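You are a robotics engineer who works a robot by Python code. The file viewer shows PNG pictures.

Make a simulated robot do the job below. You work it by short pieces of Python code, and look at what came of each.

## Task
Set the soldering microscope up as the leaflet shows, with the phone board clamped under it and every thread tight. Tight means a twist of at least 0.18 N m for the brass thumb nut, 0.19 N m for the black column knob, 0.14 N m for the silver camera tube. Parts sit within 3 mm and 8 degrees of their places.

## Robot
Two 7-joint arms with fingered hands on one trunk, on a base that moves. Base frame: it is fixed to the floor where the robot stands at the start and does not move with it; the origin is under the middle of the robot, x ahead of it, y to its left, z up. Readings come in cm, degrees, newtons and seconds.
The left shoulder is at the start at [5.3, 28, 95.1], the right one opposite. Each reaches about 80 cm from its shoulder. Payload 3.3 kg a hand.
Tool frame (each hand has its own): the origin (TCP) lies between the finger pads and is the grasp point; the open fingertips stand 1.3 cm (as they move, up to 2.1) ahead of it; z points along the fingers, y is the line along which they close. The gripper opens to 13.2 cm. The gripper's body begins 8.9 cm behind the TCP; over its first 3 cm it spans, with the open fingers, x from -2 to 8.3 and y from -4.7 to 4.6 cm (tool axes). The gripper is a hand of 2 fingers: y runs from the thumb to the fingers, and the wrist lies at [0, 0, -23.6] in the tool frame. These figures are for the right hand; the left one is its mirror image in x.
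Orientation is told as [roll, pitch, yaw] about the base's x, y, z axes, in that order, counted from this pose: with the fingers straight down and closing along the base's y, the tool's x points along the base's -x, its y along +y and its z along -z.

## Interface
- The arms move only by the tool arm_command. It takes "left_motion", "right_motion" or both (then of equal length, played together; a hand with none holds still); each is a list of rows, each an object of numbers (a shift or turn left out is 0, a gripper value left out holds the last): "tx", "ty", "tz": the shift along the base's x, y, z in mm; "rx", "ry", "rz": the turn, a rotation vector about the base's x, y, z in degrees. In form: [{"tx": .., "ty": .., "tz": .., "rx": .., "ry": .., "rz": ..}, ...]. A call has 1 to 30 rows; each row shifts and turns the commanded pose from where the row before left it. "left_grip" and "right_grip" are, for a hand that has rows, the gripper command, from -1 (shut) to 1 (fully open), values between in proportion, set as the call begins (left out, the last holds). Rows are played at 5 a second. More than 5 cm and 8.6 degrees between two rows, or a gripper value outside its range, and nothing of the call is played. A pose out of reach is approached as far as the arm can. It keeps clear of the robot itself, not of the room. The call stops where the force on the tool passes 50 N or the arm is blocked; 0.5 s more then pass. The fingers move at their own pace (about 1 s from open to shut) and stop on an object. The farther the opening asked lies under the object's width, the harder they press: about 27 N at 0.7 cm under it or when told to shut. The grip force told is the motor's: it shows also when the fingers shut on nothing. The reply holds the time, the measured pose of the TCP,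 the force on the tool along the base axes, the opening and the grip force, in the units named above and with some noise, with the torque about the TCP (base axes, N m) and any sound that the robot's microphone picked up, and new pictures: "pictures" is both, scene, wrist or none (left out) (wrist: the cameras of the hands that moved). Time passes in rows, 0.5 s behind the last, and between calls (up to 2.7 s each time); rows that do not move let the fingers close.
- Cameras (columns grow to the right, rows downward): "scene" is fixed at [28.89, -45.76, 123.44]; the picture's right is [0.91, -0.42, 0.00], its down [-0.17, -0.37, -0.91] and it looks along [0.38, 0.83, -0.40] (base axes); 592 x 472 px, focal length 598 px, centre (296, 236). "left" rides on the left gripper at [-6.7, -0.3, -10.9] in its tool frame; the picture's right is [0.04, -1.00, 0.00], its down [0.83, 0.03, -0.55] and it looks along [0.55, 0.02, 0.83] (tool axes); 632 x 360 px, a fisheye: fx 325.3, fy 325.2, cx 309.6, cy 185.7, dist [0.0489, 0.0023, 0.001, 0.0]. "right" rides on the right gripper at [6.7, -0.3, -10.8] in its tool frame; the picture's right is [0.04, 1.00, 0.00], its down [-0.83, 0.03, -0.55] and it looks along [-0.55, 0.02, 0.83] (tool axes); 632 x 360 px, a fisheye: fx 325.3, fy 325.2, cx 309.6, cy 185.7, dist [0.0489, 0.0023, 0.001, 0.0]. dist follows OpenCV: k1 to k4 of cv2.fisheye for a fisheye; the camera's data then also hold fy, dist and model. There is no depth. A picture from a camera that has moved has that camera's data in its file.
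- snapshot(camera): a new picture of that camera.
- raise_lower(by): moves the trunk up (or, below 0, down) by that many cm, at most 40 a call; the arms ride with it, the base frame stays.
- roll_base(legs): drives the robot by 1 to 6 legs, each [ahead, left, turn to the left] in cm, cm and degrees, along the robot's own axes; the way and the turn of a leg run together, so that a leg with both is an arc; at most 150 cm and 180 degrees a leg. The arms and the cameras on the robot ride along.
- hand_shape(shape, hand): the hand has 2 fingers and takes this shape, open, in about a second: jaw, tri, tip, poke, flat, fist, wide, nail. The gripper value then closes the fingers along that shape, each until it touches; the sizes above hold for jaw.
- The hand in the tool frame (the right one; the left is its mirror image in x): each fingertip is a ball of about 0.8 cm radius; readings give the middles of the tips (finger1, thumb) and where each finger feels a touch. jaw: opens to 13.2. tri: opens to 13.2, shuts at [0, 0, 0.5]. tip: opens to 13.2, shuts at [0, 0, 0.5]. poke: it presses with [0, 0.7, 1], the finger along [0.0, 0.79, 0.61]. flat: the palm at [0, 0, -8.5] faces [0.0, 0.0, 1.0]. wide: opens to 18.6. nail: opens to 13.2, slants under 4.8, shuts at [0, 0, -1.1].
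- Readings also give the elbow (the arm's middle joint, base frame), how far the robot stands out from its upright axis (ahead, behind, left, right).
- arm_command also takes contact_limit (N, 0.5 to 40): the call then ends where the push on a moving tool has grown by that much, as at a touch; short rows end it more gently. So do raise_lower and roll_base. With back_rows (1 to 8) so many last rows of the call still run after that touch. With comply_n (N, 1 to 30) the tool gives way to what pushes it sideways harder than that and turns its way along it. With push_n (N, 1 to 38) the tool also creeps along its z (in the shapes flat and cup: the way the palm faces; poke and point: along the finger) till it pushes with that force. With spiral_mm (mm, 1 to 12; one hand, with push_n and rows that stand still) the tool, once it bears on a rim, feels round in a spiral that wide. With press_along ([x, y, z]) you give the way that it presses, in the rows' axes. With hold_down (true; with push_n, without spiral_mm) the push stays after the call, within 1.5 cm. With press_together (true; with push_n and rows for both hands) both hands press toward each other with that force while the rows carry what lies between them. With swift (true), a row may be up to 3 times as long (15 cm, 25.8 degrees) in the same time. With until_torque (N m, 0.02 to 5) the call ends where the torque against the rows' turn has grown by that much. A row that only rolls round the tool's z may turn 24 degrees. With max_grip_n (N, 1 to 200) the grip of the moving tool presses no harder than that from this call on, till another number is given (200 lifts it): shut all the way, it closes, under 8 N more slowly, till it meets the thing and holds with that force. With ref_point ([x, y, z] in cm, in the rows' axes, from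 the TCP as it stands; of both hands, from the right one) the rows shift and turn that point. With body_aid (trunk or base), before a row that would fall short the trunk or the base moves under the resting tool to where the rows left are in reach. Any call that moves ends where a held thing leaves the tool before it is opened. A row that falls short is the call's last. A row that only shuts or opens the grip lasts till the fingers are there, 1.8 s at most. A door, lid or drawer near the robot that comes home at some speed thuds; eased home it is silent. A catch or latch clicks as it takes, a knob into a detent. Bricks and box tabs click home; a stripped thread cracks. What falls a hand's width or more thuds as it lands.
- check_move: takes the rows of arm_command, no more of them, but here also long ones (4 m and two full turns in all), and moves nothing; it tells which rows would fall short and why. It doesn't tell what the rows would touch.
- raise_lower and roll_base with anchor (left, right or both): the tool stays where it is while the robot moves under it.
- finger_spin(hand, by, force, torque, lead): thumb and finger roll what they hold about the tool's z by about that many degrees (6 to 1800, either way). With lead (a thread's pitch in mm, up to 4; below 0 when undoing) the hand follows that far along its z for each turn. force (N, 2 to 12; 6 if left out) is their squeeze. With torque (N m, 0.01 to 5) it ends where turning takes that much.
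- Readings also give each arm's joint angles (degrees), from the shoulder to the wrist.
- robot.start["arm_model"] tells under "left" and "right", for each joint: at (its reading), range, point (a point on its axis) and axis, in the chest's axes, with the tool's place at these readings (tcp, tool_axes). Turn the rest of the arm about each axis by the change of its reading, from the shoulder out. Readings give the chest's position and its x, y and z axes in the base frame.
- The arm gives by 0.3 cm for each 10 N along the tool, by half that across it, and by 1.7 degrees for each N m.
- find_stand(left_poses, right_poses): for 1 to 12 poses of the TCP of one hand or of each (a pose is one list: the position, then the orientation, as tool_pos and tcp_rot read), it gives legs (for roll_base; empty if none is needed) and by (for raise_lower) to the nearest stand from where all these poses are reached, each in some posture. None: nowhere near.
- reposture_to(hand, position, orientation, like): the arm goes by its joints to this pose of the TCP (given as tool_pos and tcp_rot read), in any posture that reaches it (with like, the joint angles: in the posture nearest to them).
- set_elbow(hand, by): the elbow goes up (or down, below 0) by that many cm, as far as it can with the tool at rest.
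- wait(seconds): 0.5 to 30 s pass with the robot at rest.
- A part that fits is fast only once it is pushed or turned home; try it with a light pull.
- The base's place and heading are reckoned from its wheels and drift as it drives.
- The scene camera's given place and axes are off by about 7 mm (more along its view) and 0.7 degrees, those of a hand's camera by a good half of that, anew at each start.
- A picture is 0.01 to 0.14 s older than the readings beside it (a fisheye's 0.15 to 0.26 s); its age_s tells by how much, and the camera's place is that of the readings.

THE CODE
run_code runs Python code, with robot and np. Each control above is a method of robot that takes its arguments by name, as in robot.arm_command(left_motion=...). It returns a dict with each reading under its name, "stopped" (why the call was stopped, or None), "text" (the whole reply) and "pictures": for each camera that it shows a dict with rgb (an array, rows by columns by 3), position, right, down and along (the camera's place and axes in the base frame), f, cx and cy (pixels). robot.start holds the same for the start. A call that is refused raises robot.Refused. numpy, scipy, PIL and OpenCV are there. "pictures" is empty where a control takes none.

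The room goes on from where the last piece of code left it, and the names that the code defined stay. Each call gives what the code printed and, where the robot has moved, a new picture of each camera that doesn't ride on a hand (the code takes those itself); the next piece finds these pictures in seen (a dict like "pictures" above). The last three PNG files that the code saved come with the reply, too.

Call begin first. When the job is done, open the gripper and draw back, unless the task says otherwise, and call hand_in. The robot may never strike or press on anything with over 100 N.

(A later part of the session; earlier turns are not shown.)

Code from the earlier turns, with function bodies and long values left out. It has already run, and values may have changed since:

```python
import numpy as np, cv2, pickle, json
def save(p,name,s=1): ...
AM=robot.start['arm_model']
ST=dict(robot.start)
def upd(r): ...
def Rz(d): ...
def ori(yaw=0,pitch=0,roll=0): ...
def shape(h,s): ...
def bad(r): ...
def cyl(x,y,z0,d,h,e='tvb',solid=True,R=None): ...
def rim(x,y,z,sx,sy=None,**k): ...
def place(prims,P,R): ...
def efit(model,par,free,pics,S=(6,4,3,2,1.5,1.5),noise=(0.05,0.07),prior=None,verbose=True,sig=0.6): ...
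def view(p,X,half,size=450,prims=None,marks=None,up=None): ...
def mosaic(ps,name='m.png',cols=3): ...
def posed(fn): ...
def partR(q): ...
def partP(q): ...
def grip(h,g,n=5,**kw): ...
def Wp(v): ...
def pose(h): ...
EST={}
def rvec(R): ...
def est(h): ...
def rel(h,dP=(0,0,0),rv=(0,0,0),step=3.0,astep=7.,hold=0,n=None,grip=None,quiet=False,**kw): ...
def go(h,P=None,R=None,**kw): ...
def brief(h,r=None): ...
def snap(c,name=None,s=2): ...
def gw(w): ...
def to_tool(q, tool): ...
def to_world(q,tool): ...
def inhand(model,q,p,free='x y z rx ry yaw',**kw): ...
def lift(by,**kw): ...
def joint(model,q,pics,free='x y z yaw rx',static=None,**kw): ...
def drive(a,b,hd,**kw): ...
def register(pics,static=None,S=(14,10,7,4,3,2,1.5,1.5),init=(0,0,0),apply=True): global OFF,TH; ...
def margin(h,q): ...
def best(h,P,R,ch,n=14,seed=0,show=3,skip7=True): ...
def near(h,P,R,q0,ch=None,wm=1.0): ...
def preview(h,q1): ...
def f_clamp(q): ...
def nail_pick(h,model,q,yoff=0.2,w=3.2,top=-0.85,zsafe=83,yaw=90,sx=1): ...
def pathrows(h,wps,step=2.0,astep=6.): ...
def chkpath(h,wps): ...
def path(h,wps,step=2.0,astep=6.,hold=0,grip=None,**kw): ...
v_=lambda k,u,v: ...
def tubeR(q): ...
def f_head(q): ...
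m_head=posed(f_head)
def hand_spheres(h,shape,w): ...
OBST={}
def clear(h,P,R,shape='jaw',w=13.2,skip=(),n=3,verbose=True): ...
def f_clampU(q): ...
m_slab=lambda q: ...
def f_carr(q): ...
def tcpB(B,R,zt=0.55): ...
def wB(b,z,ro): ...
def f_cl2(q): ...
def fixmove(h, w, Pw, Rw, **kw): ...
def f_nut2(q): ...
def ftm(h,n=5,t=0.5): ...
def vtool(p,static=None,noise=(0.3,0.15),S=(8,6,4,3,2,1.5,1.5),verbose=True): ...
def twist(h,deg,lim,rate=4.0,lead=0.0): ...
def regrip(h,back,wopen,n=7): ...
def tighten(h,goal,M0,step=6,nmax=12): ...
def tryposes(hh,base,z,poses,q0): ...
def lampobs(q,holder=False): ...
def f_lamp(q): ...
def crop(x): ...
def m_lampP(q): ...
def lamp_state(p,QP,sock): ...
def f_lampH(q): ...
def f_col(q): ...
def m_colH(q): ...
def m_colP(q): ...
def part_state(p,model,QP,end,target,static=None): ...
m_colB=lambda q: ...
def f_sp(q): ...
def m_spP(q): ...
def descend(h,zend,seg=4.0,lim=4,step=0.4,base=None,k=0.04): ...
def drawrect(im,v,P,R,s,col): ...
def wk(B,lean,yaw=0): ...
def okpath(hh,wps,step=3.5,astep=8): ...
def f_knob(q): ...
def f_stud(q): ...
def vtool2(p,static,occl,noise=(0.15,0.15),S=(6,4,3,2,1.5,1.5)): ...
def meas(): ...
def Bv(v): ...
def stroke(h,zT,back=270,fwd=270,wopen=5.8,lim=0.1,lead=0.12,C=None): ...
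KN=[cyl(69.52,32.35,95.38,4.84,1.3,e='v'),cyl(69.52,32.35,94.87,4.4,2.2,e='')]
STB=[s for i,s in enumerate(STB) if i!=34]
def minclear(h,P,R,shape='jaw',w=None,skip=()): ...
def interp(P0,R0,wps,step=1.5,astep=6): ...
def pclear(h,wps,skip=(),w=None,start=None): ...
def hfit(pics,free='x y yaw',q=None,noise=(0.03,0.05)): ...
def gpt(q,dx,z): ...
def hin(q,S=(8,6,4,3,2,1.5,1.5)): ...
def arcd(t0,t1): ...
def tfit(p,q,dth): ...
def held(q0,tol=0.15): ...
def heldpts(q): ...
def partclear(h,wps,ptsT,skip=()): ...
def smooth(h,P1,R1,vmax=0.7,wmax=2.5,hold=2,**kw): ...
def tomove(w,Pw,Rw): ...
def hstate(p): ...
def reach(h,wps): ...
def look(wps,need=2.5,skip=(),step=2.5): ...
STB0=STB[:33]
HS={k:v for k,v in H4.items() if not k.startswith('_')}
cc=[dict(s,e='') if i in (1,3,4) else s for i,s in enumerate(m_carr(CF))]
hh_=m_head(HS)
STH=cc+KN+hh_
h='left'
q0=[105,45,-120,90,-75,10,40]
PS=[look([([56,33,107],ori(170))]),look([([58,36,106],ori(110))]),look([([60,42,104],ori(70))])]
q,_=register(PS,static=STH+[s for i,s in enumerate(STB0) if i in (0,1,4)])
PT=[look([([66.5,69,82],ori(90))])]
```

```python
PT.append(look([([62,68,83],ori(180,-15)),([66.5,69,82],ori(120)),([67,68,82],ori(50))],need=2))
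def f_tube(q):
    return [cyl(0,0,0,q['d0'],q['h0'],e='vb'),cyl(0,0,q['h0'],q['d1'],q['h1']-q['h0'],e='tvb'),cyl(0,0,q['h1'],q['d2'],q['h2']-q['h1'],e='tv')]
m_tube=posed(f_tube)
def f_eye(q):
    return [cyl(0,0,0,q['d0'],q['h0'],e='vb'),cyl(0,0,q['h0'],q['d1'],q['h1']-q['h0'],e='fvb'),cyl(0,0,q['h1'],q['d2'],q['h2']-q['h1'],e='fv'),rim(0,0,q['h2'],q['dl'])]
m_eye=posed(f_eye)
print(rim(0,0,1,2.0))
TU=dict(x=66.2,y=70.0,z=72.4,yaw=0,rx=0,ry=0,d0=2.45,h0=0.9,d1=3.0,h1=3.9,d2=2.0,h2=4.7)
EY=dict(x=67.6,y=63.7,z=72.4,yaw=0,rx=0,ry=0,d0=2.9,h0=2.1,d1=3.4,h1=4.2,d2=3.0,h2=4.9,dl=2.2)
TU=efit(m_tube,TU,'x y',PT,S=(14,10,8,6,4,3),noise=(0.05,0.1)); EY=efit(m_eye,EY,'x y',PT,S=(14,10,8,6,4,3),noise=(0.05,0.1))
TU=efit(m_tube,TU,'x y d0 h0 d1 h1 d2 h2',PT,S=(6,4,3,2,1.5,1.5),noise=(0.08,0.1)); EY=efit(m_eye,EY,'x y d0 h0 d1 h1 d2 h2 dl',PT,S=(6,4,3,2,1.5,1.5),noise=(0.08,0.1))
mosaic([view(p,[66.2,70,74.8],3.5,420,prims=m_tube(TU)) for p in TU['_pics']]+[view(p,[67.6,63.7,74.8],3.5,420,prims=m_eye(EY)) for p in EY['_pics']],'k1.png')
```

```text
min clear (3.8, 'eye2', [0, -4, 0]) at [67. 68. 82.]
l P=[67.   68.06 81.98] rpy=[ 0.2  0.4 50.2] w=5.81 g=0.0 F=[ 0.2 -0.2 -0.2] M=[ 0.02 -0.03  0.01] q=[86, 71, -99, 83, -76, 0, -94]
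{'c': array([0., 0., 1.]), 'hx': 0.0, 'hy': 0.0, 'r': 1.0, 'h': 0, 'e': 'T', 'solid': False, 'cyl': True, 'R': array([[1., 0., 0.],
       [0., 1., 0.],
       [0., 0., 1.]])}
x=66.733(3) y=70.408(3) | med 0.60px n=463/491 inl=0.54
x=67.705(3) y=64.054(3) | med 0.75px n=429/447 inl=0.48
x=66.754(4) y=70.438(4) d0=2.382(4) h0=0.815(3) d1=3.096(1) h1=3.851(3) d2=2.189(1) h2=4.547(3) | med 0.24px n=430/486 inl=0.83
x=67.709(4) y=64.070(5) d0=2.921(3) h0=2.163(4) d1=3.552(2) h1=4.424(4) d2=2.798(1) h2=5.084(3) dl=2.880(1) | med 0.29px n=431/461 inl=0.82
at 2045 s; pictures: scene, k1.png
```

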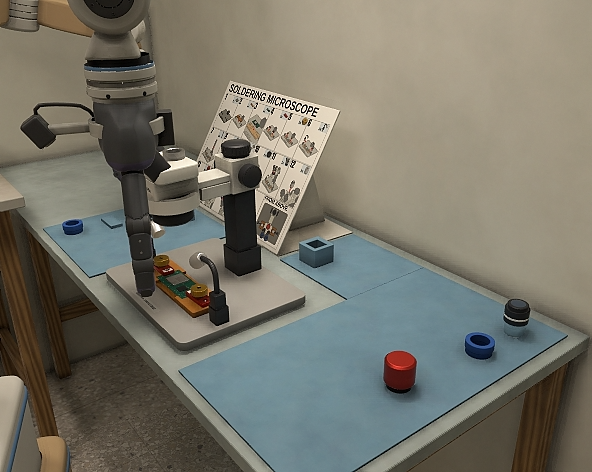

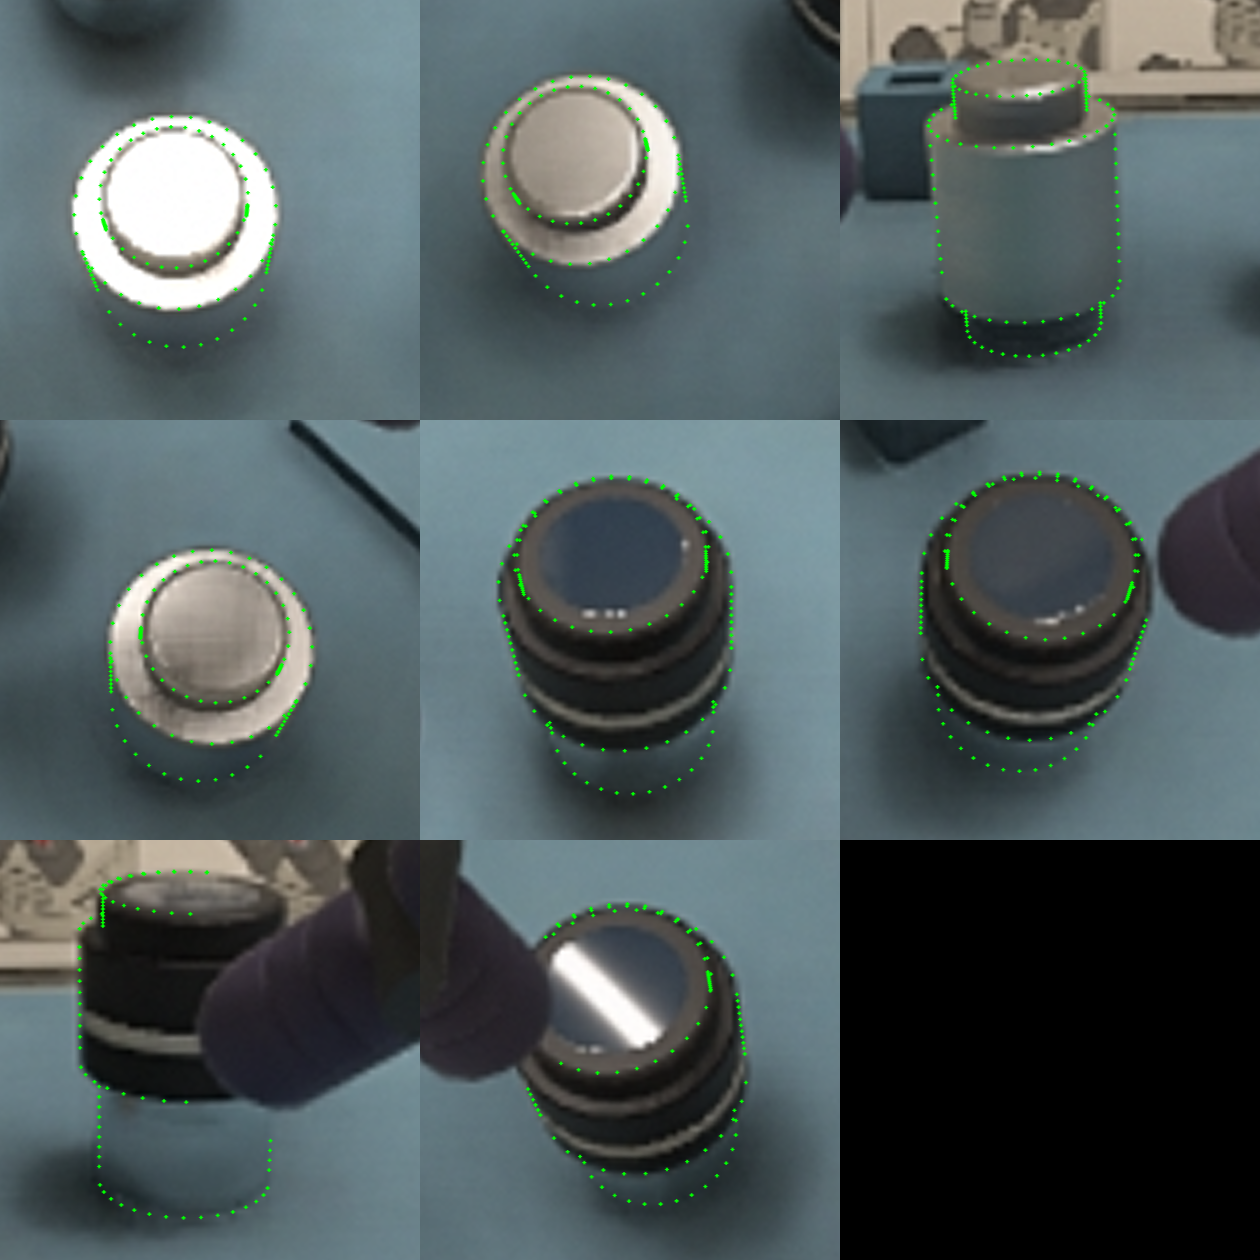

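```python
cl=lambda q:{k:v for k,v in q.items() if not k.startswith('_')}
TU=cl(TU); EY=dict(cl(EY),dl=2.15,d2=2.85)
OBST['tube']=m_tube(TU); OBST['eye2']=m_eye(EY)
shape(h,'tip'); grip(h,gw(4.8),5)
p1=look([([66.75,70.44,81],ori(90)),([66.75,70.44,78.5],ori(90))],need=0.5,step=1.5)
T1=efit(m_tube,TU,'x y z',[p1],S=(6,4,3,2,1.5,1.5),noise=None)
p2=look([([T1['x'],T1['y'],75.65+(T1['z']-72.4)*0],ori(90))],need=0.3,step=0.8)
T2=efit(m_tube,TU,'x y z',[p2],S=(6,4,3,2,1.5,1.5),noise=None)
T2b=efit(m_tube,TU,'x y',[p2],S=(6,4,3,2,1.5,1.5),noise=None)
print(p2['tool'][0],ST['left_fingertips'])
mosaic([view(p2,[66.75,70.44,75],4,700,prims=m_tube(T2))],'k1.png')
```

```text
l P=[67.   68.06 81.98] rpy=[ 0.2  0.4 50.4] w=12.71 g=0.1 F=[-0.4 -0.2 -0.4] M=[0.01 0.02 0.03] q=[86, 71, -99, 83, -76, 0, -94]
[[-0.08, 7.43, 0.59], [-0.03, -7.26, 0.54]]
l P=[67.   68.06 81.98] rpy=[ 0.2  0.4 50.4] w=4.87 g=0.1 F=[ 0.2  0.  -0. ] M=[0.   0.01 0.01] q=[86, 71, -99, 83, -76, 0, -94]
min clear (1.5, 'tube', [0, -3, 0]) at [66.8 70.4 78.5]
l P=[66.63 70.27 78.32] rpy=[-0.1  0.1 89.7] w=4.87 g=0.0 F=[-0.1 -0.1 -0.2] M=[-0.   -0.04 -0.02] q=[76, 72, -95, 79, -70, -1, -60]
x=66.750(0) y=70.400(2) z=72.395(4) | med 0.26px n=106/117 inl=0.75
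min clear (0.8, 'tube', [0, -3, 0]) at [66.7 70.4 77. ]
l P=[66.7  70.42 75.6 ] rpy=[-0.1  0.1 89.7] w=4.87 g=0.0 F=[ 0.2 -0.  -0.1] M=[-0.02  0.03 -0.01] q=[72, 69, -96, 76, -64, -1, -61]
x=66.754(0) y=70.387(2) z=72.367(3) | med 0.25px n=101/121 inl=0.71
x=66.754(0) y=70.403(1) | med 0.24px n=103/121 inl=0.67
[66.68 70.44 75.6 ] [[-0.07, 3.12, 0.56], [-0.01, -3.4, 0.41]]
at 2053 s; pictures: scene, k1.png
```

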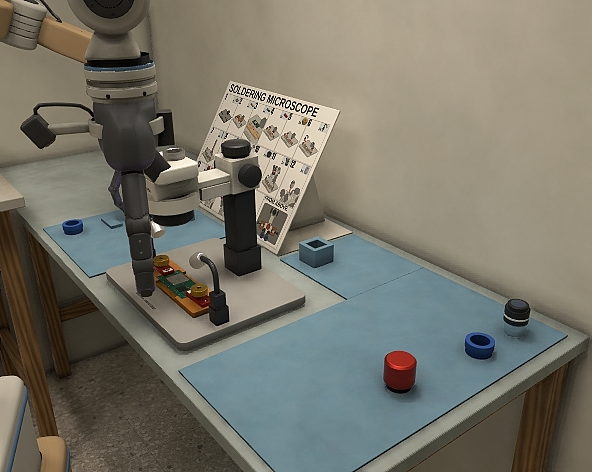

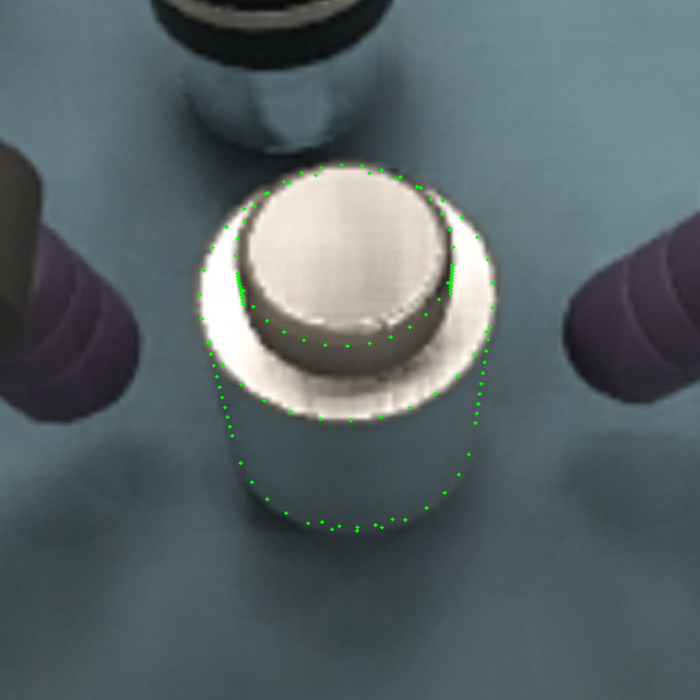

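```python
def pin(model,q,free='x y z rx ry',S=(6,4,3,2,1.5,1.5)):
    p=snap(h); return inhand(model,q,p,free=free,S=S),p
QT0=to_tool(T2b,p2['tool']); print(partP(QT0))
grip(h,gw(3.5),3); grip(h,-1,7,max_grip_n=7)
QT,p=pin(m_tube,QT0,'x y z')
rel(h,[0,0,0.8],n=4,hold=2); QT,p=pin(m_tube,QT,'x y z'); Q5,_=pin(m_tube,QT)
rel(h,[0,0,1.5],n=4,hold=2); QT,p=pin(m_tube,QT,'x y z'); Q5,_=pin(m_tube,QT)
mosaic([view(p,est(h)[0]+[0,0,-0.7],4,700,prims=m_tube(to_world(QT,p['tool'])))],'k1.png')
```

```text
[ 0.04 -0.07  3.2 ]
l P=[66.71 70.43 75.61] rpy=[-0.1  0.1 89.7] w=3.58 g=0.2 F=[-0.   0.2 -0. ] M=[-0.03  0.02 -0.03] q=[72, 69, -96, 76, -64, -1, -61]
l P=[66.71 70.43 75.59] rpy=[-0.1  0.1 89.7] w=2.96 g=6.5 F=[-0.   0.1  0. ] M=[ 0.02 -0.01  0.  ] q=[72, 69, -96, 76, -64, -1, -61] | left_touch: [[0.04, 1.58, 0.53], [-0.09, -1.44, 0.44]]
x=0.022(2) y=0.050(0) z=3.164(3) | med 0.28px n=98/115 inl=0.79
  world [66.66 70.41 72.44] rx,ry,yaw [-0.05 -0.02  0.04]
l P=[66.6  70.42 76.52] rpy=[-0.1  0.1 89.7] w=2.96 g=7.1 F=[ 0.6 -0.  -0.4] M=[-0.02 -0.03  0.02] q=[73, 70, -96, 77, -66, -1, -61] | left_touch: [[-0.04, 1.59, 0.52], [-0.06, -1.5, 0.37]]
x=0.013(2) y=0.049(0) z=3.153(3) | med 0.32px n=103/116 inl=0.72
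  world [66.61 70.42 73.3 ] rx,ry,yaw [-0.06 -0.04 -0.01]
x=-0.005(2) y=-0.001(2) z=3.193(3) rx=0.521(28) ry=-0.684(32) | med 0.34px n=108/116 inl=0.75
  world [66.65 70.44 73.26] rx,ry,yaw [ 0.47 -0.72 -0.02]
l P=[66.77 70.39 77.86] rpy=[-0.1  0.1 89.7] w=2.96 g=6.9 F=[-0.3  0.6 -0.6] M=[-0.02  0.    0.  ] q=[75, 71, -95, 78, -69, -1, -61] | left_touch: [[0.06, 1.6, 0.51], [0.05, -1.47, 0.44]]
x=0.034(2) y=0.049(0) z=3.185(3) | med 0.23px n=92/115 inl=0.80
  world [66.67 70.39 74.71] rx,ry,yaw [-0.06 -0.03 -0.03]
x=-0.028(3) y=0.012(2) z=3.180(3) rx=0.751(40) ry=-0.500(28) | med 0.29px n=100/116 inl=0.79
  world [66.74 70.45 74.7 ] rx,ry,yaw [ 0.69 -0.52 -0.03]
at 2059 s; pictures: scene, k1.png
```

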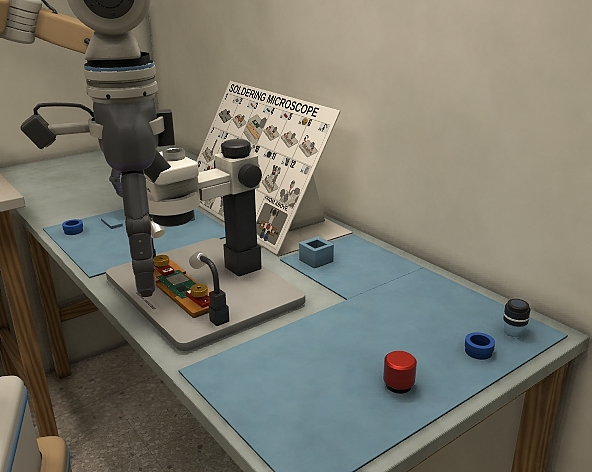

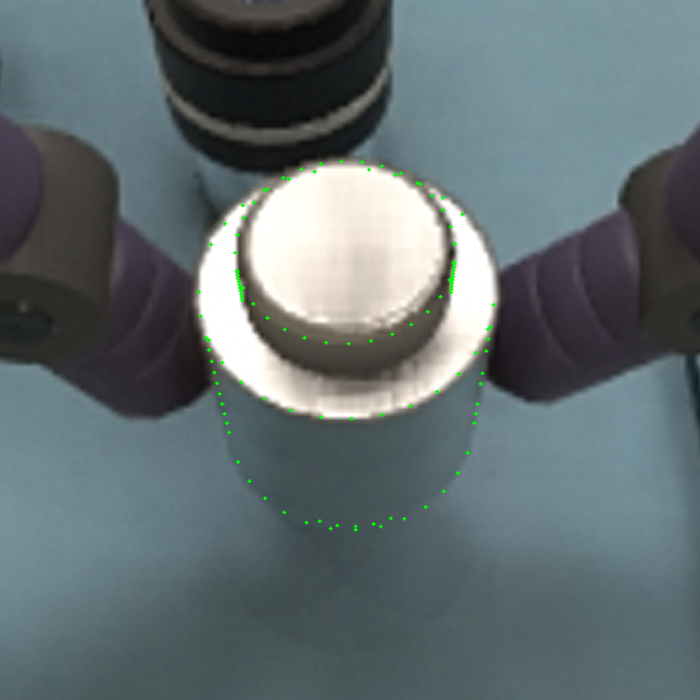

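```python
OBST.pop('tube',None)
def chk_hold(model,q,w0,tol=0.15):
    q2,p=pin(model,q,'x y z'); d=np.linalg.norm(partP(q2)-partP(q))
    assert abs(ST[h+'_gripper_width']-w0)<0.4 and d<tol,('moved',d); return q2,p
smooth(h,[66.5,70,83],ori(90),vmax=0.9); QT,p=chk_hold(m_tube,QT,2.96)
assert reach(h,[([62,56,88.5],ori(90))])
smooth(h,[62,56,88.5],ori(90),vmax=1.3); QT,p=chk_hold(m_tube,QT,2.96)
lift(16,contact_limit=15); QT,p=chk_hold(m_tube,QT,2.96)
PORT=hh_[3]['c']+hh_[3]['R'][:,2]*hh_[3]['h']; RH=partR(HS); print(PORT,RH[:,2])
wps=[([60,42,104.5],ori(90)),([58.2,32.43,104.5],ori(90))]
assert reach(h,wps); pclear(h,wps)
for P_,R_ in wps: smooth(h,P_,R_,vmax=1.2); QT,p=chk_hold(m_tube,QT,2.96)
save(p,'k0.png',2)
```

```text
l P=[66.49 69.92 83.13] rpy=[ 0.1  0.  90.2] w=2.96 g=6.8 F=[-0.   0.3 -0.7] M=[-0.   -0.01  0.02] q=[82, 74, -91, 84, -79, -2, -57] | left_touch: [[0.03, 1.6, 0.49], [0.07, -1.46, 0.45]]
x=0.023(1) y=0.048(0) z=3.171(3) | med 0.27px n=107/115 inl=0.78
  world [66.45 69.94 79.9 ] rx,ry,yaw [-0.02  0.08  0.37]
l P=[62.   56.04 88.49] rpy=[ 0.1  0.  90.1] w=2.95 g=7.3 F=[ 0.1  0.  -0.2] M=[-0.02  0.   -0.01] q=[112, 60, -119, 112, -76, 5, -17] | left_touch: [[0.01, 1.61, 0.45], [-0.01, -1.49, 0.37]]
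x=0.020(1) y=0.042(0) z=3.165(3) | med 0.33px n=109/115 inl=0.75
  world [61.96 55.99 85.34] rx,ry,yaw [-0.    0.08  0.33]
l P=[ 62.    56.08 104.5 ] rpy=[ 0.2  0.  90.1] w=2.95 g=7.2 F=[-0.1  0.3 -0.7] M=[-0.01  0.02  0.01] q=[100, 62, -104, 110, -84, 3, -19] | left_touch: [[0.03, 1.6, 0.49], [0.05, -1.54, 0.41]]
r P=[ 39.08   1.48 113.99] rpy=[ -0.    0.1 -22.5] w=11.89 g=0.1 F=[ 0.7 -0.9 -0.5] M=[-0.    0.02 -0.01] q=[113, 27, -98, 115, -84, 19, 87]
chest [ 15.47  32.5  135.26] [-63.5, 12.6]
x=0.022(1) y=0.044(0) z=3.164(3) | med 0.32px n=107/115 inl=0.77
  world [ 61.95  56.04 101.34] rx,ry,yaw [-0.02  0.2   0.36]
[58.24 32.43 97.69] [-0.02 -0.    1.  ]
min clear (4.0, 'head', [0, 2, 0]) at [ 58.7  35.2 104.5]
l P=[ 59.92  42.   104.53] rpy=[ 0.1 -0.1 90.1] w=2.95 g=6.9 F=[ 0.   0.  -0.7] M=[ 0.01 -0.02  0.  ] q=[104, 35, -113, 107, -73, 7, 3] | left_touch: [[0.03, 1.61, 0.48], [0.0, -1.5, 0.41]]
x=-0.037(2) y=0.035(0) z=3.077(3) | med 0.38px n=112/117 inl=0.79
  world [ 59.92  42.05 101.45] rx,ry,yaw [0.04 0.1  0.34]
l P=[ 58.15  32.29 104.52] rpy=[-0.4  0.1 90.2] w=2.96 g=6.9 F=[ 0.2  0.5 -1. ] M=[ 0.01 -0.    0.02] q=[105, 16, -114, 96, -69, 12, 12] | left_touch: [[-0.02, 1.6, 0.5], [0.03, -1.52, 0.37]]
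x=-0.046(2) y=0.003(0) z=3.029(3) | med 0.37px n=108/118 inl=0.78
  world [ 58.21  32.41 101.48] rx,ry,yaw [-0.06 -0.15  0.38]
at 2084 s; pictures: scene, k0.png
```

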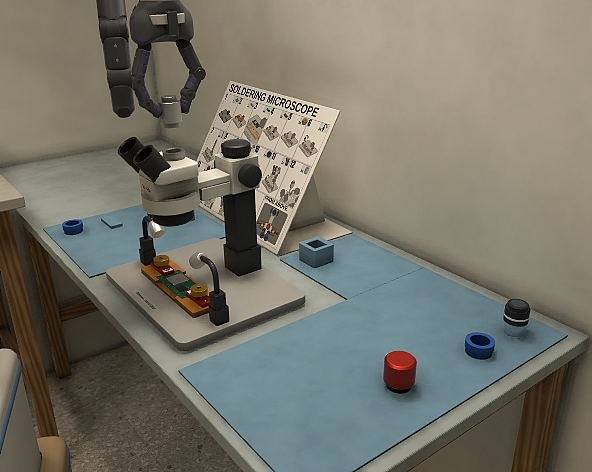

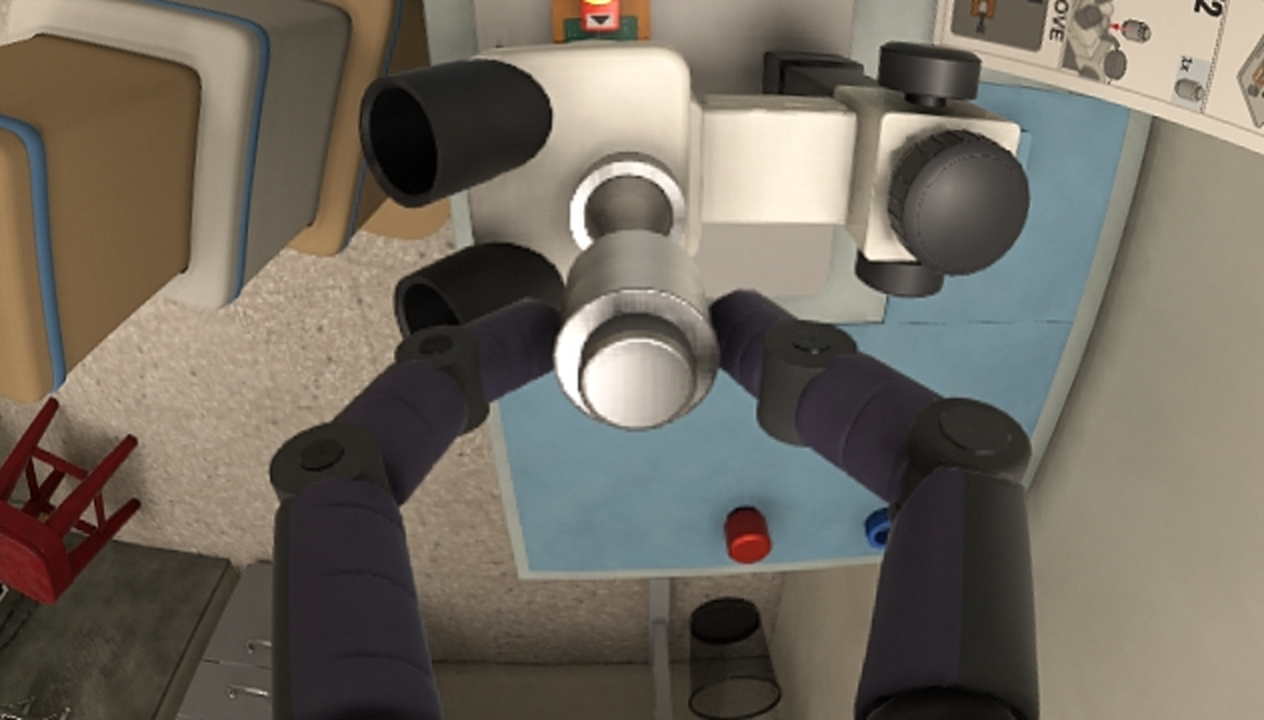

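```python
QT=dict(cl(QT),x=0.02,y=0.04,z=3.17)
def m_port(q): return [dict(rim(0,0,0,q['d']),c=PORT+RH@[q['x'],q['y'],0],R=RH)]
pf=efit(lambda q:STH+m_port(q),dict(d=2.55,x=0,y=0),'d x y',PS[0:0]+[p],S=(6,4,3,2,1.5,1.5),noise=(0.2,0.15))
STH2=STH+m_port(dict(d=pf['d'],x=0,y=0))
def pstate(p,model,Q,target,static):
    Pv,Rv,pp=vtool(p,list(static)+[dict(x,e='') for x in model(to_world(Q,p['tool']))])
    w=to_world(Q,(Pv,Rv)); d=partP(w)-target
    print('vis-read',(Pv-p['tool'][0]).round(2),rvec(Rv@p['tool'][1].T).round(2),'| end-target',d.round(2),'axis',partR(w)[:,2].round(3)); return w,pp
w,pp=pstate(p,m_tube,QT,PORT,STH2)
RT=RH@Rz(w['yaw'])
P1,R1=tomove(w,PORT+RH[:,2]*0.5,RT); smooth(h,P1,R1,vmax=0.4,hold=3)
p=snap(h); w,pp=pstate(p,m_tube,QT,PORT,STH2); Q2,_=pin(m_tube,QT,'x y')
mosaic([view(pp,PORT+[0,0,1],4,700,prims=STH2+m_tube(w))],'k1.png')
```

```text
d=2.646(2) x=0.012(1) y=-0.026(2) | med 0.36px n=338/404 inl=0.74
 | med 0.38px n=339/378 inl=0.74
vis-read [0.04 0.02 0.23] [-0.07  0.15 -0.06] | end-target [ 0.02 -0.14  3.88] axis [-0.  0.  1.]
l P=[ 58.24  32.45 101.12] rpy=[-1.2 -0.5 90.2] w=2.96 g=7.1 F=[-0.2  0.1 -0.3] M=[ 0.01 -0.01 -0.01] q=[101, 15, -116, 94, -67, 8, 12] | left_touch: [[-0.01, 1.59, 0.48], [0.05, -1.63, 0.4]]
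 | med 0.41px n=307/351 inl=0.74
vis-read [0.08 0.01 0.21] [-0.09  0.18 -0.12] | end-target [ 0.02 -0.    0.51] axis [-0.02 -0.01  1.  ]
x=0.019(1) y=0.002(0) | med 0.34px n=112/117 inl=0.74
  world [58.23 32.45 97.97] rx,ry,yaw [ 0.38 -1.05  0.38]
at 2087 s; pictures: scene, k1.png
```

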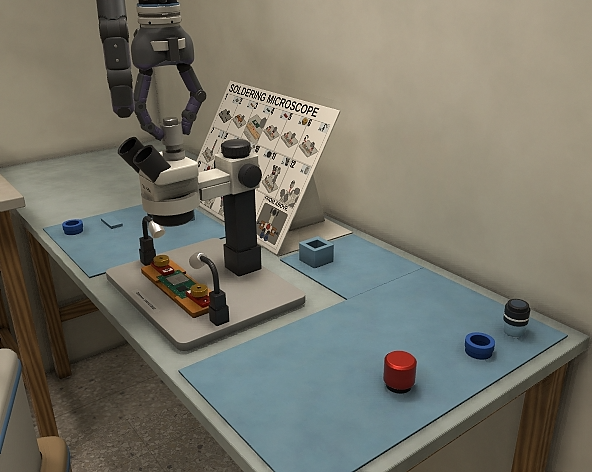

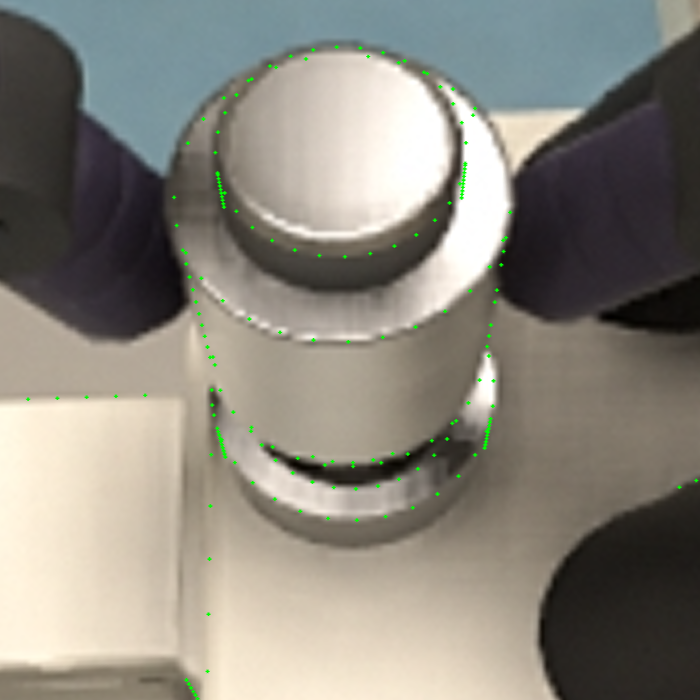

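```python
AX=RH[:,2]
r=rel(h,-AX*1.3,n=13,contact_limit=2)
r=rel(h,n=1,hold=2)
p=snap(h); w,pp=pstate(p,m_tube,QT,PORT,STH2); Q2,_=pin(m_tube,QT,'x y')
mosaic([view(pp,PORT+[0,0,1],4,700,prims=STH2+m_tube(w))],'k1.png')
```

```text
l P=[ 58.2   32.43 100.26] rpy=[-1.2 -0.5 90.2] w=2.96 g=6.7 F=[ 0.2  0.3 -0.8] M=[ 0.02 -0.01 -0.01] q=[100, 15, -116, 94, -66, 6, 11] STOP:stopped in row 11 (left hand): the force on the tool changed by as much as was asked; the commanded pose now lies on the row's line, as far along as the tool got | left_touch: [[0.01, 1.56, 0.39], [-0.07, -1.57, 0.36]] / stopped in row 11 (left hand): the force on the tool changed by as much as was asked; the commanded pose now lies on the row's line, as far along as the tool got
l P=[ 58.2   32.43 100.26] rpy=[-1.2 -0.5 90.2] w=2.96 g=6.8 F=[ 0.4 -0.1 -1.7] M=[-0.03 -0.02  0.02] q=[100, 15, -116, 94, -66, 6, 11] | left_touch: [[-0.06, 1.64, 0.42], [-0.02, -1.6, 0.42]]
 | med 0.44px n=293/339 inl=0.72
vis-read [-0.02  0.11  0.17] [-0.07  0.1  -0.17] | end-target [-0.03  0.06 -0.46] axis [-0.02 -0.01  1.  ]
x=0.022(1) y=-0.019(0) | med 0.28px n=113/118 inl=0.71
  world [58.29 32.41 97.08] rx,ry,yaw [ 0.49 -1.15  0.48]
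at 2091 s; pictures: scene, k1.png
```

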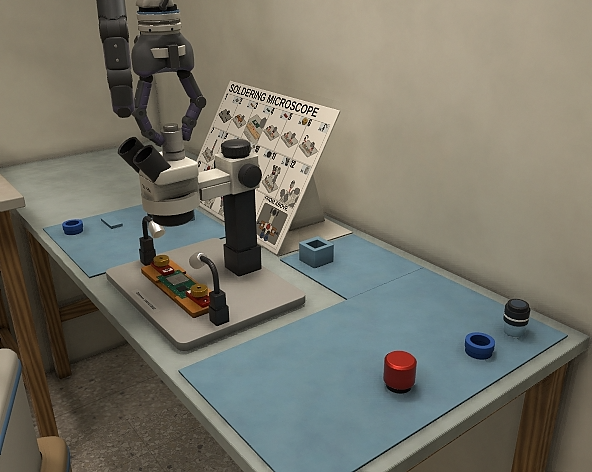

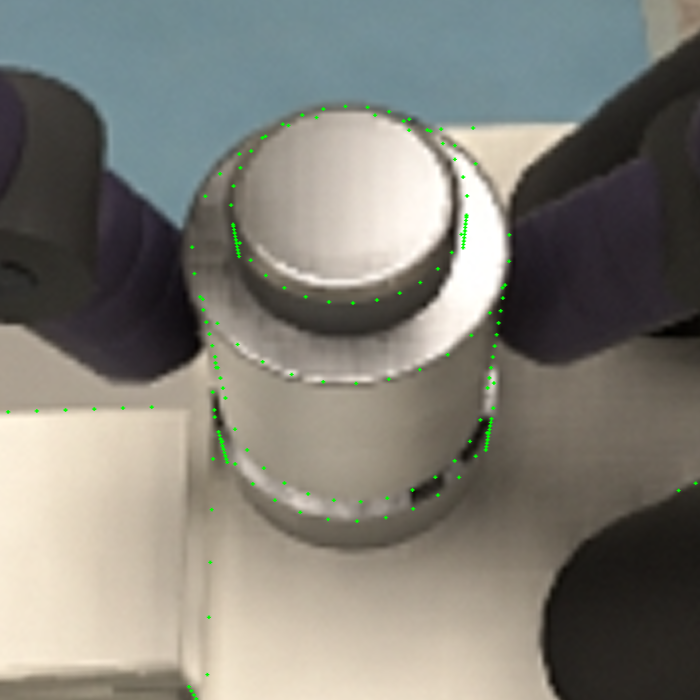

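```python
Ps=PORT+AX*(3.17-0.81)
for w_ in (3.0,4.0):
    print(w_,[(y,minclear(h,Ps,RH@ori(y),w=w_)[0]) for y in range(-90,271,30)])
z=est(h)[1][:,2]
r=rel(h,[0,0,0],z*140,n=26,push_n=2,until_torque=0.08)
F,M,sd=ftm(h,3); print(F.round(2),M.round(3))
p=snap(h); w,pp=pstate(p,m_tube,QT,PORT,STH2); Q2,_=pin(m_tube,QT,'x y')
mosaic([view(pp,PORT+[0,0,1],4,700,prims=STH2+m_tube(w))],'k1.png')
```

```text
3.0 [(-90, 1.1), (-60, 0.9), (-30, 1.1), (0, 1.1), (30, 1.1), (60, 0.9), (90, 1.1), (120, 0.9), (150, 1.1), (180, 1.1), (210, 1.1), (240, 0.9), (270, 1.1)]
4.0 [(-90, 1.3), (-60, 0.6), (-30, 1.3), (0, 1.3), (30, 1.3), (60, 0.6), (90, 1.3), (120, 0.6), (150, 1.3), (180, 1.3), (210, 1.3), (240, 0.6), (270, 1.3)]
l P=[ 58.04  32.57 100.13] rpy=[  1.4  -0.5 -49.9] w=2.96 g=6.6 F=[-2.   1.3  2.8] M=[-0.    0.02  0.02] q=[110, 8, -136, 97, -47, 14, -120] | left_touch: [[-0.07, 1.56, 0.43], [0.05, -1.47, 0.38]]
[-1.63  1.42  1.52] [-0.02 -0.01  0.01]
 | med 0.37px n=208/235 inl=0.68
vis-read [ 0.13 -0.24  0.09] [ 0.22  0.02 -0.03] | end-target [ 0.05 -0.03 -0.67] axis [-0.02 -0.01  1.  ]
x=0.082(1) y=0.037(0) | med 0.44px n=100/113 inl=0.68
  world [58.11 32.68 96.95] rx,ry,yaw [   0.53   -1.37 -139.57]
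at 2098 s; pictures: scene, k1.png
```

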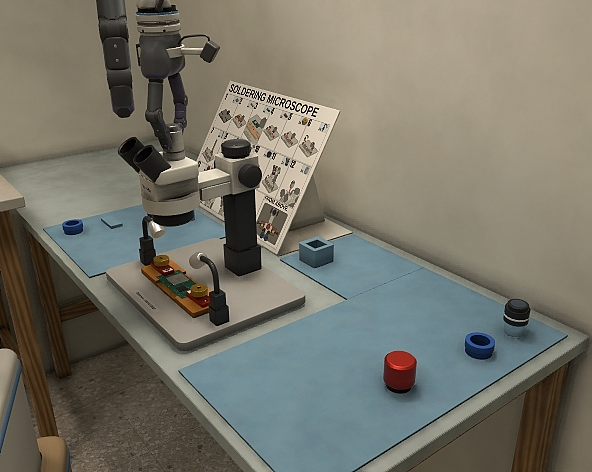

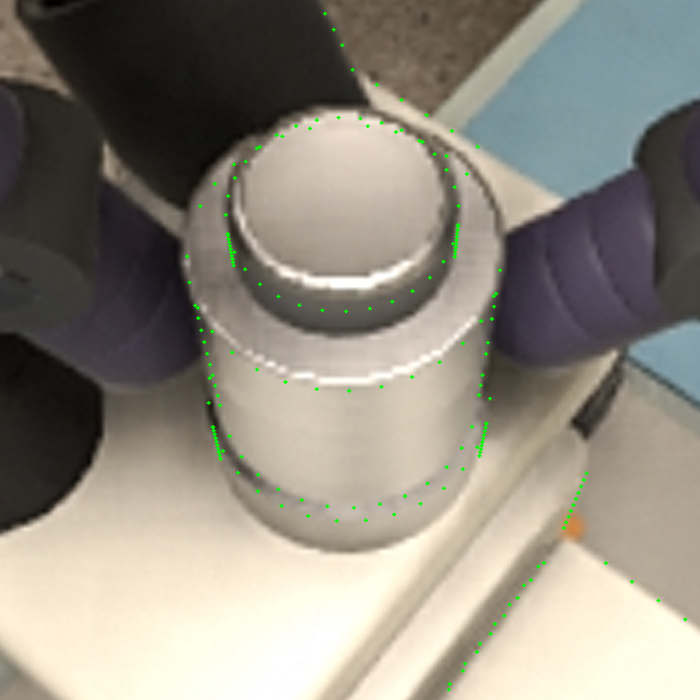

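```python
def tube_at(dz): return dict(TU,x=(PORT+AX*dz)[0],y=(PORT+AX*dz)[1],z=(PORT+AX*dz)[2],rx=HS['rx'],ry=HS['ry'],yaw=0)
def yawof(R): return float(np.degrees(np.arctan2(-R[0,1],R[1,1])))
def centre(dz,zg=3.17,tol=0.05,it=2):
    for i in range(it):
        p=snap(h); stat=STH2[:-1]+m_tube(tube_at(dz))
        Pv,Rv,pp=vtool(p,stat,verbose=False)
        e=PORT+AX*(dz+zg)-Pv; print('  centre err',e.round(2))
        if np.abs(e[:2]).max()<tol and abs(e[2])<0.12: break
        P,R=est(h); go(h,P+e,RH@ori(yawof(R)),hold=2,quiet=True)
    return pp
def tstroke(dz,back=260,lim=0.07):
    z=est(h)[1][:,2]
    grip(h,gw(3.8),4,quiet=True)
    for k in range(2):
        r=rel(h,[0,0,0],-z*back/2,astep=8,quiet=True,hold=k*2); assert not bad(r)
    pp=centre(dz)
    F0,M0,_=ftm(h,3); grip(h,-1,6,quiet=True,max_grip_n=8); F,M,_=ftm(h,1)
    print('regrip',pose(h)[0],'F',(F-F0).round(1),'w',ST[h+'_gripper_width'])
    for k in range(2):
        r,done,mz=twist(h,back/2,lim,rate=6,lead=0.1)
        if r['stopped']: break
    return r,pp
def tubedz(pics,dz):
    o=efit(lambda q:STH2[:-1]+m_tube(tube_at(q['dz'])),dict(dz=dz),'dz',pics,S=(6,4,3,2,1.5,1.5),noise=(0.25,0.15)); return o
r,pp=tstroke(-0.55)
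p=snap(h); o=tubedz([pp,p],-0.55)
mosaic([view(q,PORT+[0,0,1],4,600,prims=STH2[:-1]+m_tube(tube_at(o['dz']))) for q in o['_pics']],'k1.png')
```

```text
centre err [0.21 0.17 0.07]
  centre err [ 0.06 -0.04  0.07]
regrip [ 58.36  32.7  100.04] F [0.  0.7 0. ] w 3.04
turned 131 F [-2.8 -2.2  0.3] Mz 0.053 w 3.0 q7 3 | None
turned 130 F [-3.  0.  0.] Mz 0.034 w 2.91 q7 -126 | None
dz=-0.574(1) | med 0.44px n=599/680 inl=0.66
at 2125 s; pictures: scene, k1.png
```

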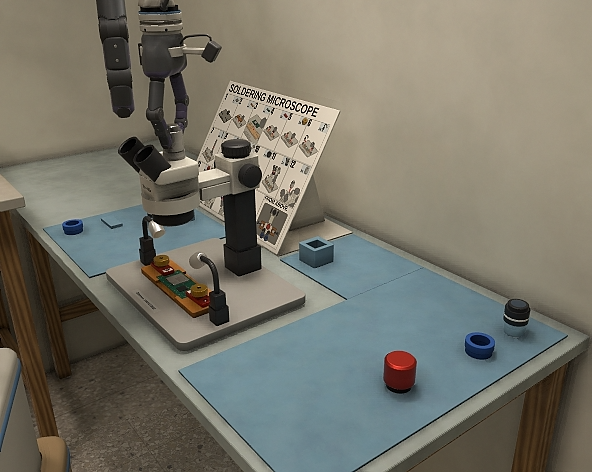

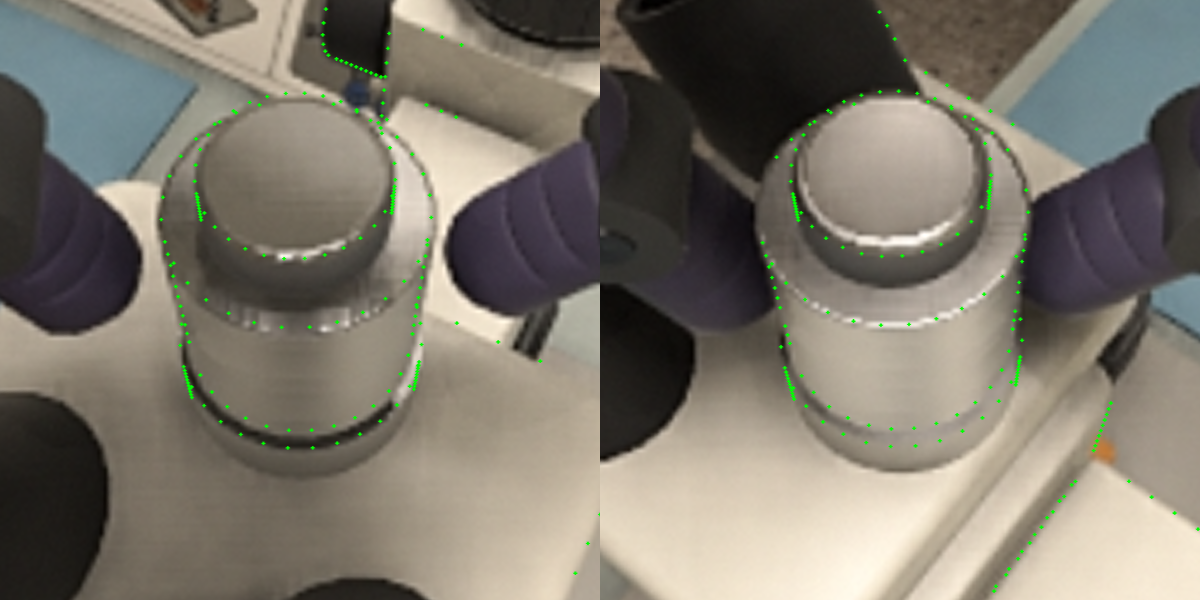

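```python
z=est(h)[1][:,2]
grip(h,gw(3.8),4,quiet=True)
for k in range(2):
    r=rel(h,[0,0,0],-z*115,astep=8,quiet=True,hold=k*2); assert not bad(r)
pp=centre(-0.62,zg=3.1,it=3); brief(h)
r=upd(robot.finger_spin(hand=h,by=900,force=6,torque=0.07,lead=1.0)); EST.clear(); brief(h,r)
print([l for l in r['text'].split('\n') if any(k in l for k in ('roll','stroke','stop','sound','click','crack'))])
p=snap(h); o=tubedz([p],-0.7)
mosaic([view(q,PORT+[0,0,1],4,600,prims=STH2[:-1]+m_tube(tube_at(o['dz']))) for q in o['_pics']],'k1.png')
```

```text
centre err [-0.16 -0.04 -0.18]
  centre err [ 0.11 -0.04  0.05]
  centre err [-0.03  0.04 -0.02]
l P=[ 58.38  32.55 100.06] rpy=[ -0.2   1.1 179.8] w=3.68 g=0.0 F=[-0.7  0.1  0.7] M=[0.   0.   0.01] q=[97, 16, -113, 93, -69, 5, 99]
l P=[58.27 32.65 99.74] rpy=[-0.3 -0.6 82.9] w=3.87 g=0.1 F=[-0.2 -0.2  0.5] M=[0.03 0.02 0.02] q=[91, 18, -102, 90, -79, 0, -2] STOP:the twist at the wrist rose to the torque asked for | fingers rolled: 632.0 / strokes: 6 / stopped: the twist at the wrist rose to the torque asked for
['fingers rolled: 632.0', 'strokes: 6', 'stopped: the twist at the wrist rose to the torque asked for']
dz=-0.676(2) | med 0.42px n=386/428 inl=0.69
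at 2181 s; pictures: scene, k1.png
```

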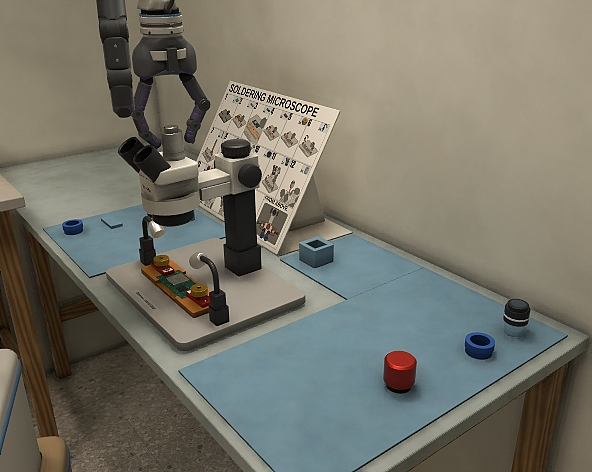

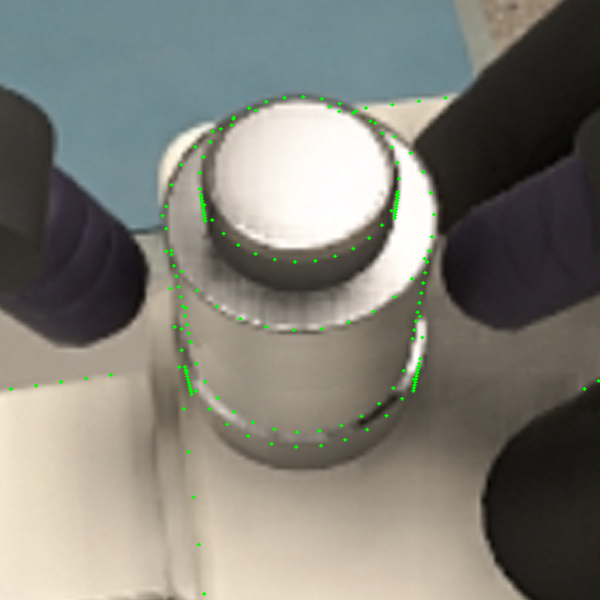

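```python
P,R=est(h); z=R[:,2]
r=rel(h,[0,0,0],-z*120,astep=8,hold=2); assert not bad(r)
pp=centre(-0.75,zg=3.0,it=3); brief(h)
F0,M0,sd=ftm(h,8); print(F0.round(2),M0.round(3),sd.round(3))
grip(h,-1,7,max_grip_n=20); F,M,_=ftm(h,3); print((F-F0).round(1),(M-M0).round(3))
mz=tighten(h,0.185,M0,step=4,nmax=10)
p=snap(h); o=tubedz([p],-0.75)
mosaic([view(q,PORT+[0,0,1],7,800,prims=STH2[:-1]+m_tube(tube_at(o['dz']))) for q in o['_pics']],'k1.png')
```

```text
l P=[58.19 32.62 99.82] rpy=[  -0.7    0.5 -157.1] w=3.9 g=0.0 F=[0.2 0.2 0.2] M=[ 0.01 -0.04  0.01] q=[98, 16, -113, 92, -69, 6, 122]
  centre err [ 0.18  0.14 -0.06]
  centre err [-0.03 -0.03  0.  ]
l P=[58.41 32.78 99.72] rpy=[   0.1    1.  -157. ] w=3.9 g=0.1 F=[-0.7 -0.4 -0.6] M=[0.01 0.02 0.02] q=[98, 16, -113, 93, -69, 5, 122]
[-0.   -0.05  0.03] [ 0.   -0.01 -0.01] [0.01 0.02 0.02]
l P=[58.41 32.81 99.67] rpy=[   0.1    1.  -157. ] w=2.72 g=19.9 F=[ 0.2  0.2 -0.1] M=[-0.02 -0.    0.01] q=[98, 16, -113, 93, -69, 5, 122] | left_touch: [[-0.08, 1.71, 0.54], [-0.08, -1.54, 0.37]]
[0.6 0.5 0.1] [-0.04  0.    0.01]
4 Mz 0.127 F [ 1.7 -0.9 -0.1] w 2.72 q7 118 [] 
8 Mz 0.172 F [ 1.2 -1.1 -0. ] w 2.72 q7 114 [] 
12 Mz 0.217 F [ 1.6 -1.6  0. ] w 2.72 q7 111 [] 
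dz=-0.867(2) | med 0.41px n=249/335 inl=0.72
at 2204 s; pictures: scene, k1.png
```

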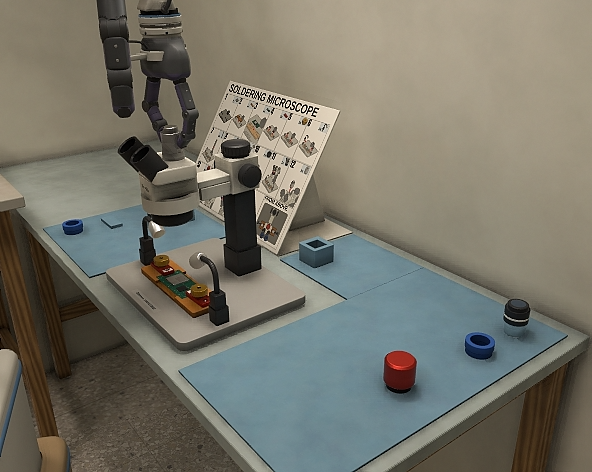

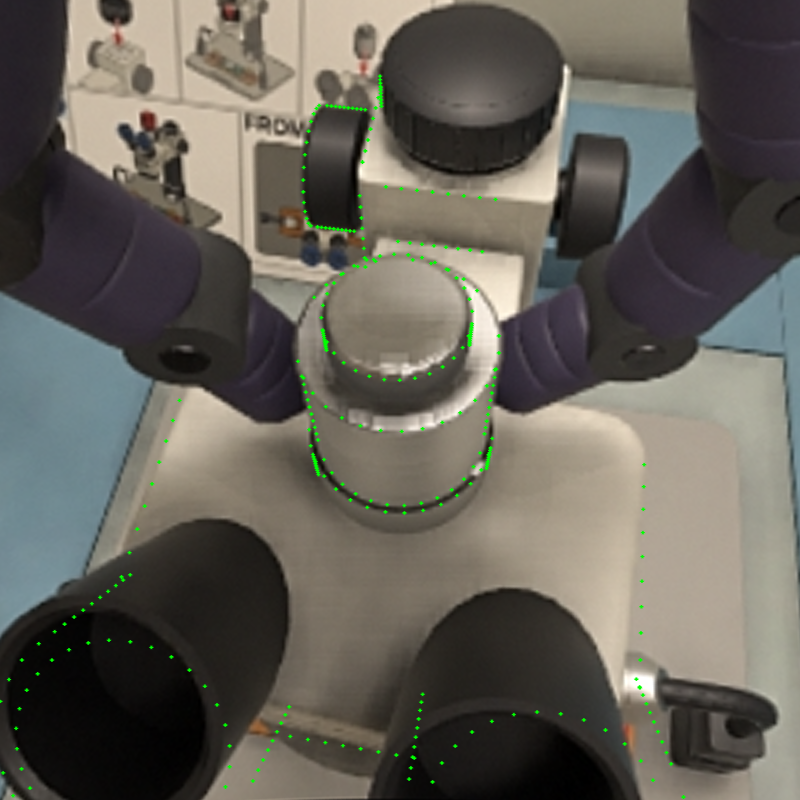

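```python
F,M,sd=ftm(h,8); z=est(h)[1][:,2]; print('static Mz',-(M-M0)@z,F.round(1))
grip(h,gw(3.9),5)
rel(h,[0,0,6],step=1.0,hold=2)
OBST['tube']=m_tube(tube_at(-0.81))
PH=[look([([57,32.5,107],ori(180))]),look([([58,36,107],ori(110))]),look([([60,41,105],ori(70))])]
STK=cc+KN+[s for i,s in enumerate(STB0) if i in (0,1,4)]
def m_headT(q):
    R=partR(q); P=partP(q)+R@[q['xp'],0,q['hp']+q['dz']]
    return m_head(q)+place(f_tube(TU),P,R)
H5=joint(m_headT,dict(HS,dz=-0.8,yaw=-4),PH,free='x y z yaw rx ry dz',static=STK,noise=(0.25,0.25),S=(14,10,8,6,4,3,2,1.5,1.5))
mosaic([view(q,[58,32.35,95],10,600,prims=STK+m_headT(H5)) for q in H5['_pics']],'k1.png')
```

```text
static Mz 0.1964920663426959 [ 1.6 -1.5  0.2]
l P=[58.41 32.82 99.83] rpy=[   0.     0.8 -169.2] w=3.84 g=0.1 F=[ 0.5 -0.3 -0.4] M=[-0.02  0.01  0.  ] q=[98, 16, -114, 94, -68, 6, 110]
l P=[ 58.31  32.61 105.72] rpy=[   0.     0.8 -169.2] w=3.86 g=0.0 F=[-0.5  0.4  0. ] M=[-0.01 -0.03 -0.02] q=[107, 17, -113, 97, -70, 13, 113]
min clear (3.9, 'tube', [0, 3, 0]) at [ 57.7  32.6 106.4]
l P=[ 57.2   32.46 106.96] rpy=[ -0.1  -0.1 180. ] w=3.86 g=0.0 F=[-0.1 -0.5  0. ] M=[-0.   -0.01  0.  ] q=[109, 17, -113, 99, -70, 15, 104]
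min clear (4.4, 'tube', [0, 3, 0]) at [ 57.3  33.1 107. ]
l P=[ 57.94  36.1  107.03] rpy=[  0.    0.2 109.7] w=3.86 g=0.1 F=[-0.2 -0.4 -0.4] M=[-0.   -0.01 -0.01] q=[115, 22, -122, 106, -63, 16, 34]
min clear (5.0, 'tube', [0, 3, 0]) at [ 58.3  36.7 106.7]
l P=[ 59.99  40.94 105.08] rpy=[ 0.1  0.2 70.2] w=3.86 g=0.1 F=[-0.1  0.2 -0.1] M=[ 0.01 -0.02  0.03] q=[114, 30, -125, 107, -62, 12, -13]
x=56.978(2) y=32.332(2) z=86.749(2) yaw=-3.826(7) rx=0.049(10) ry=-0.658(8) dz=-0.838(2) | med 0.32px n=1589/1746 inl=0.74
at 2218 s; pictures: scene, k1.png
```

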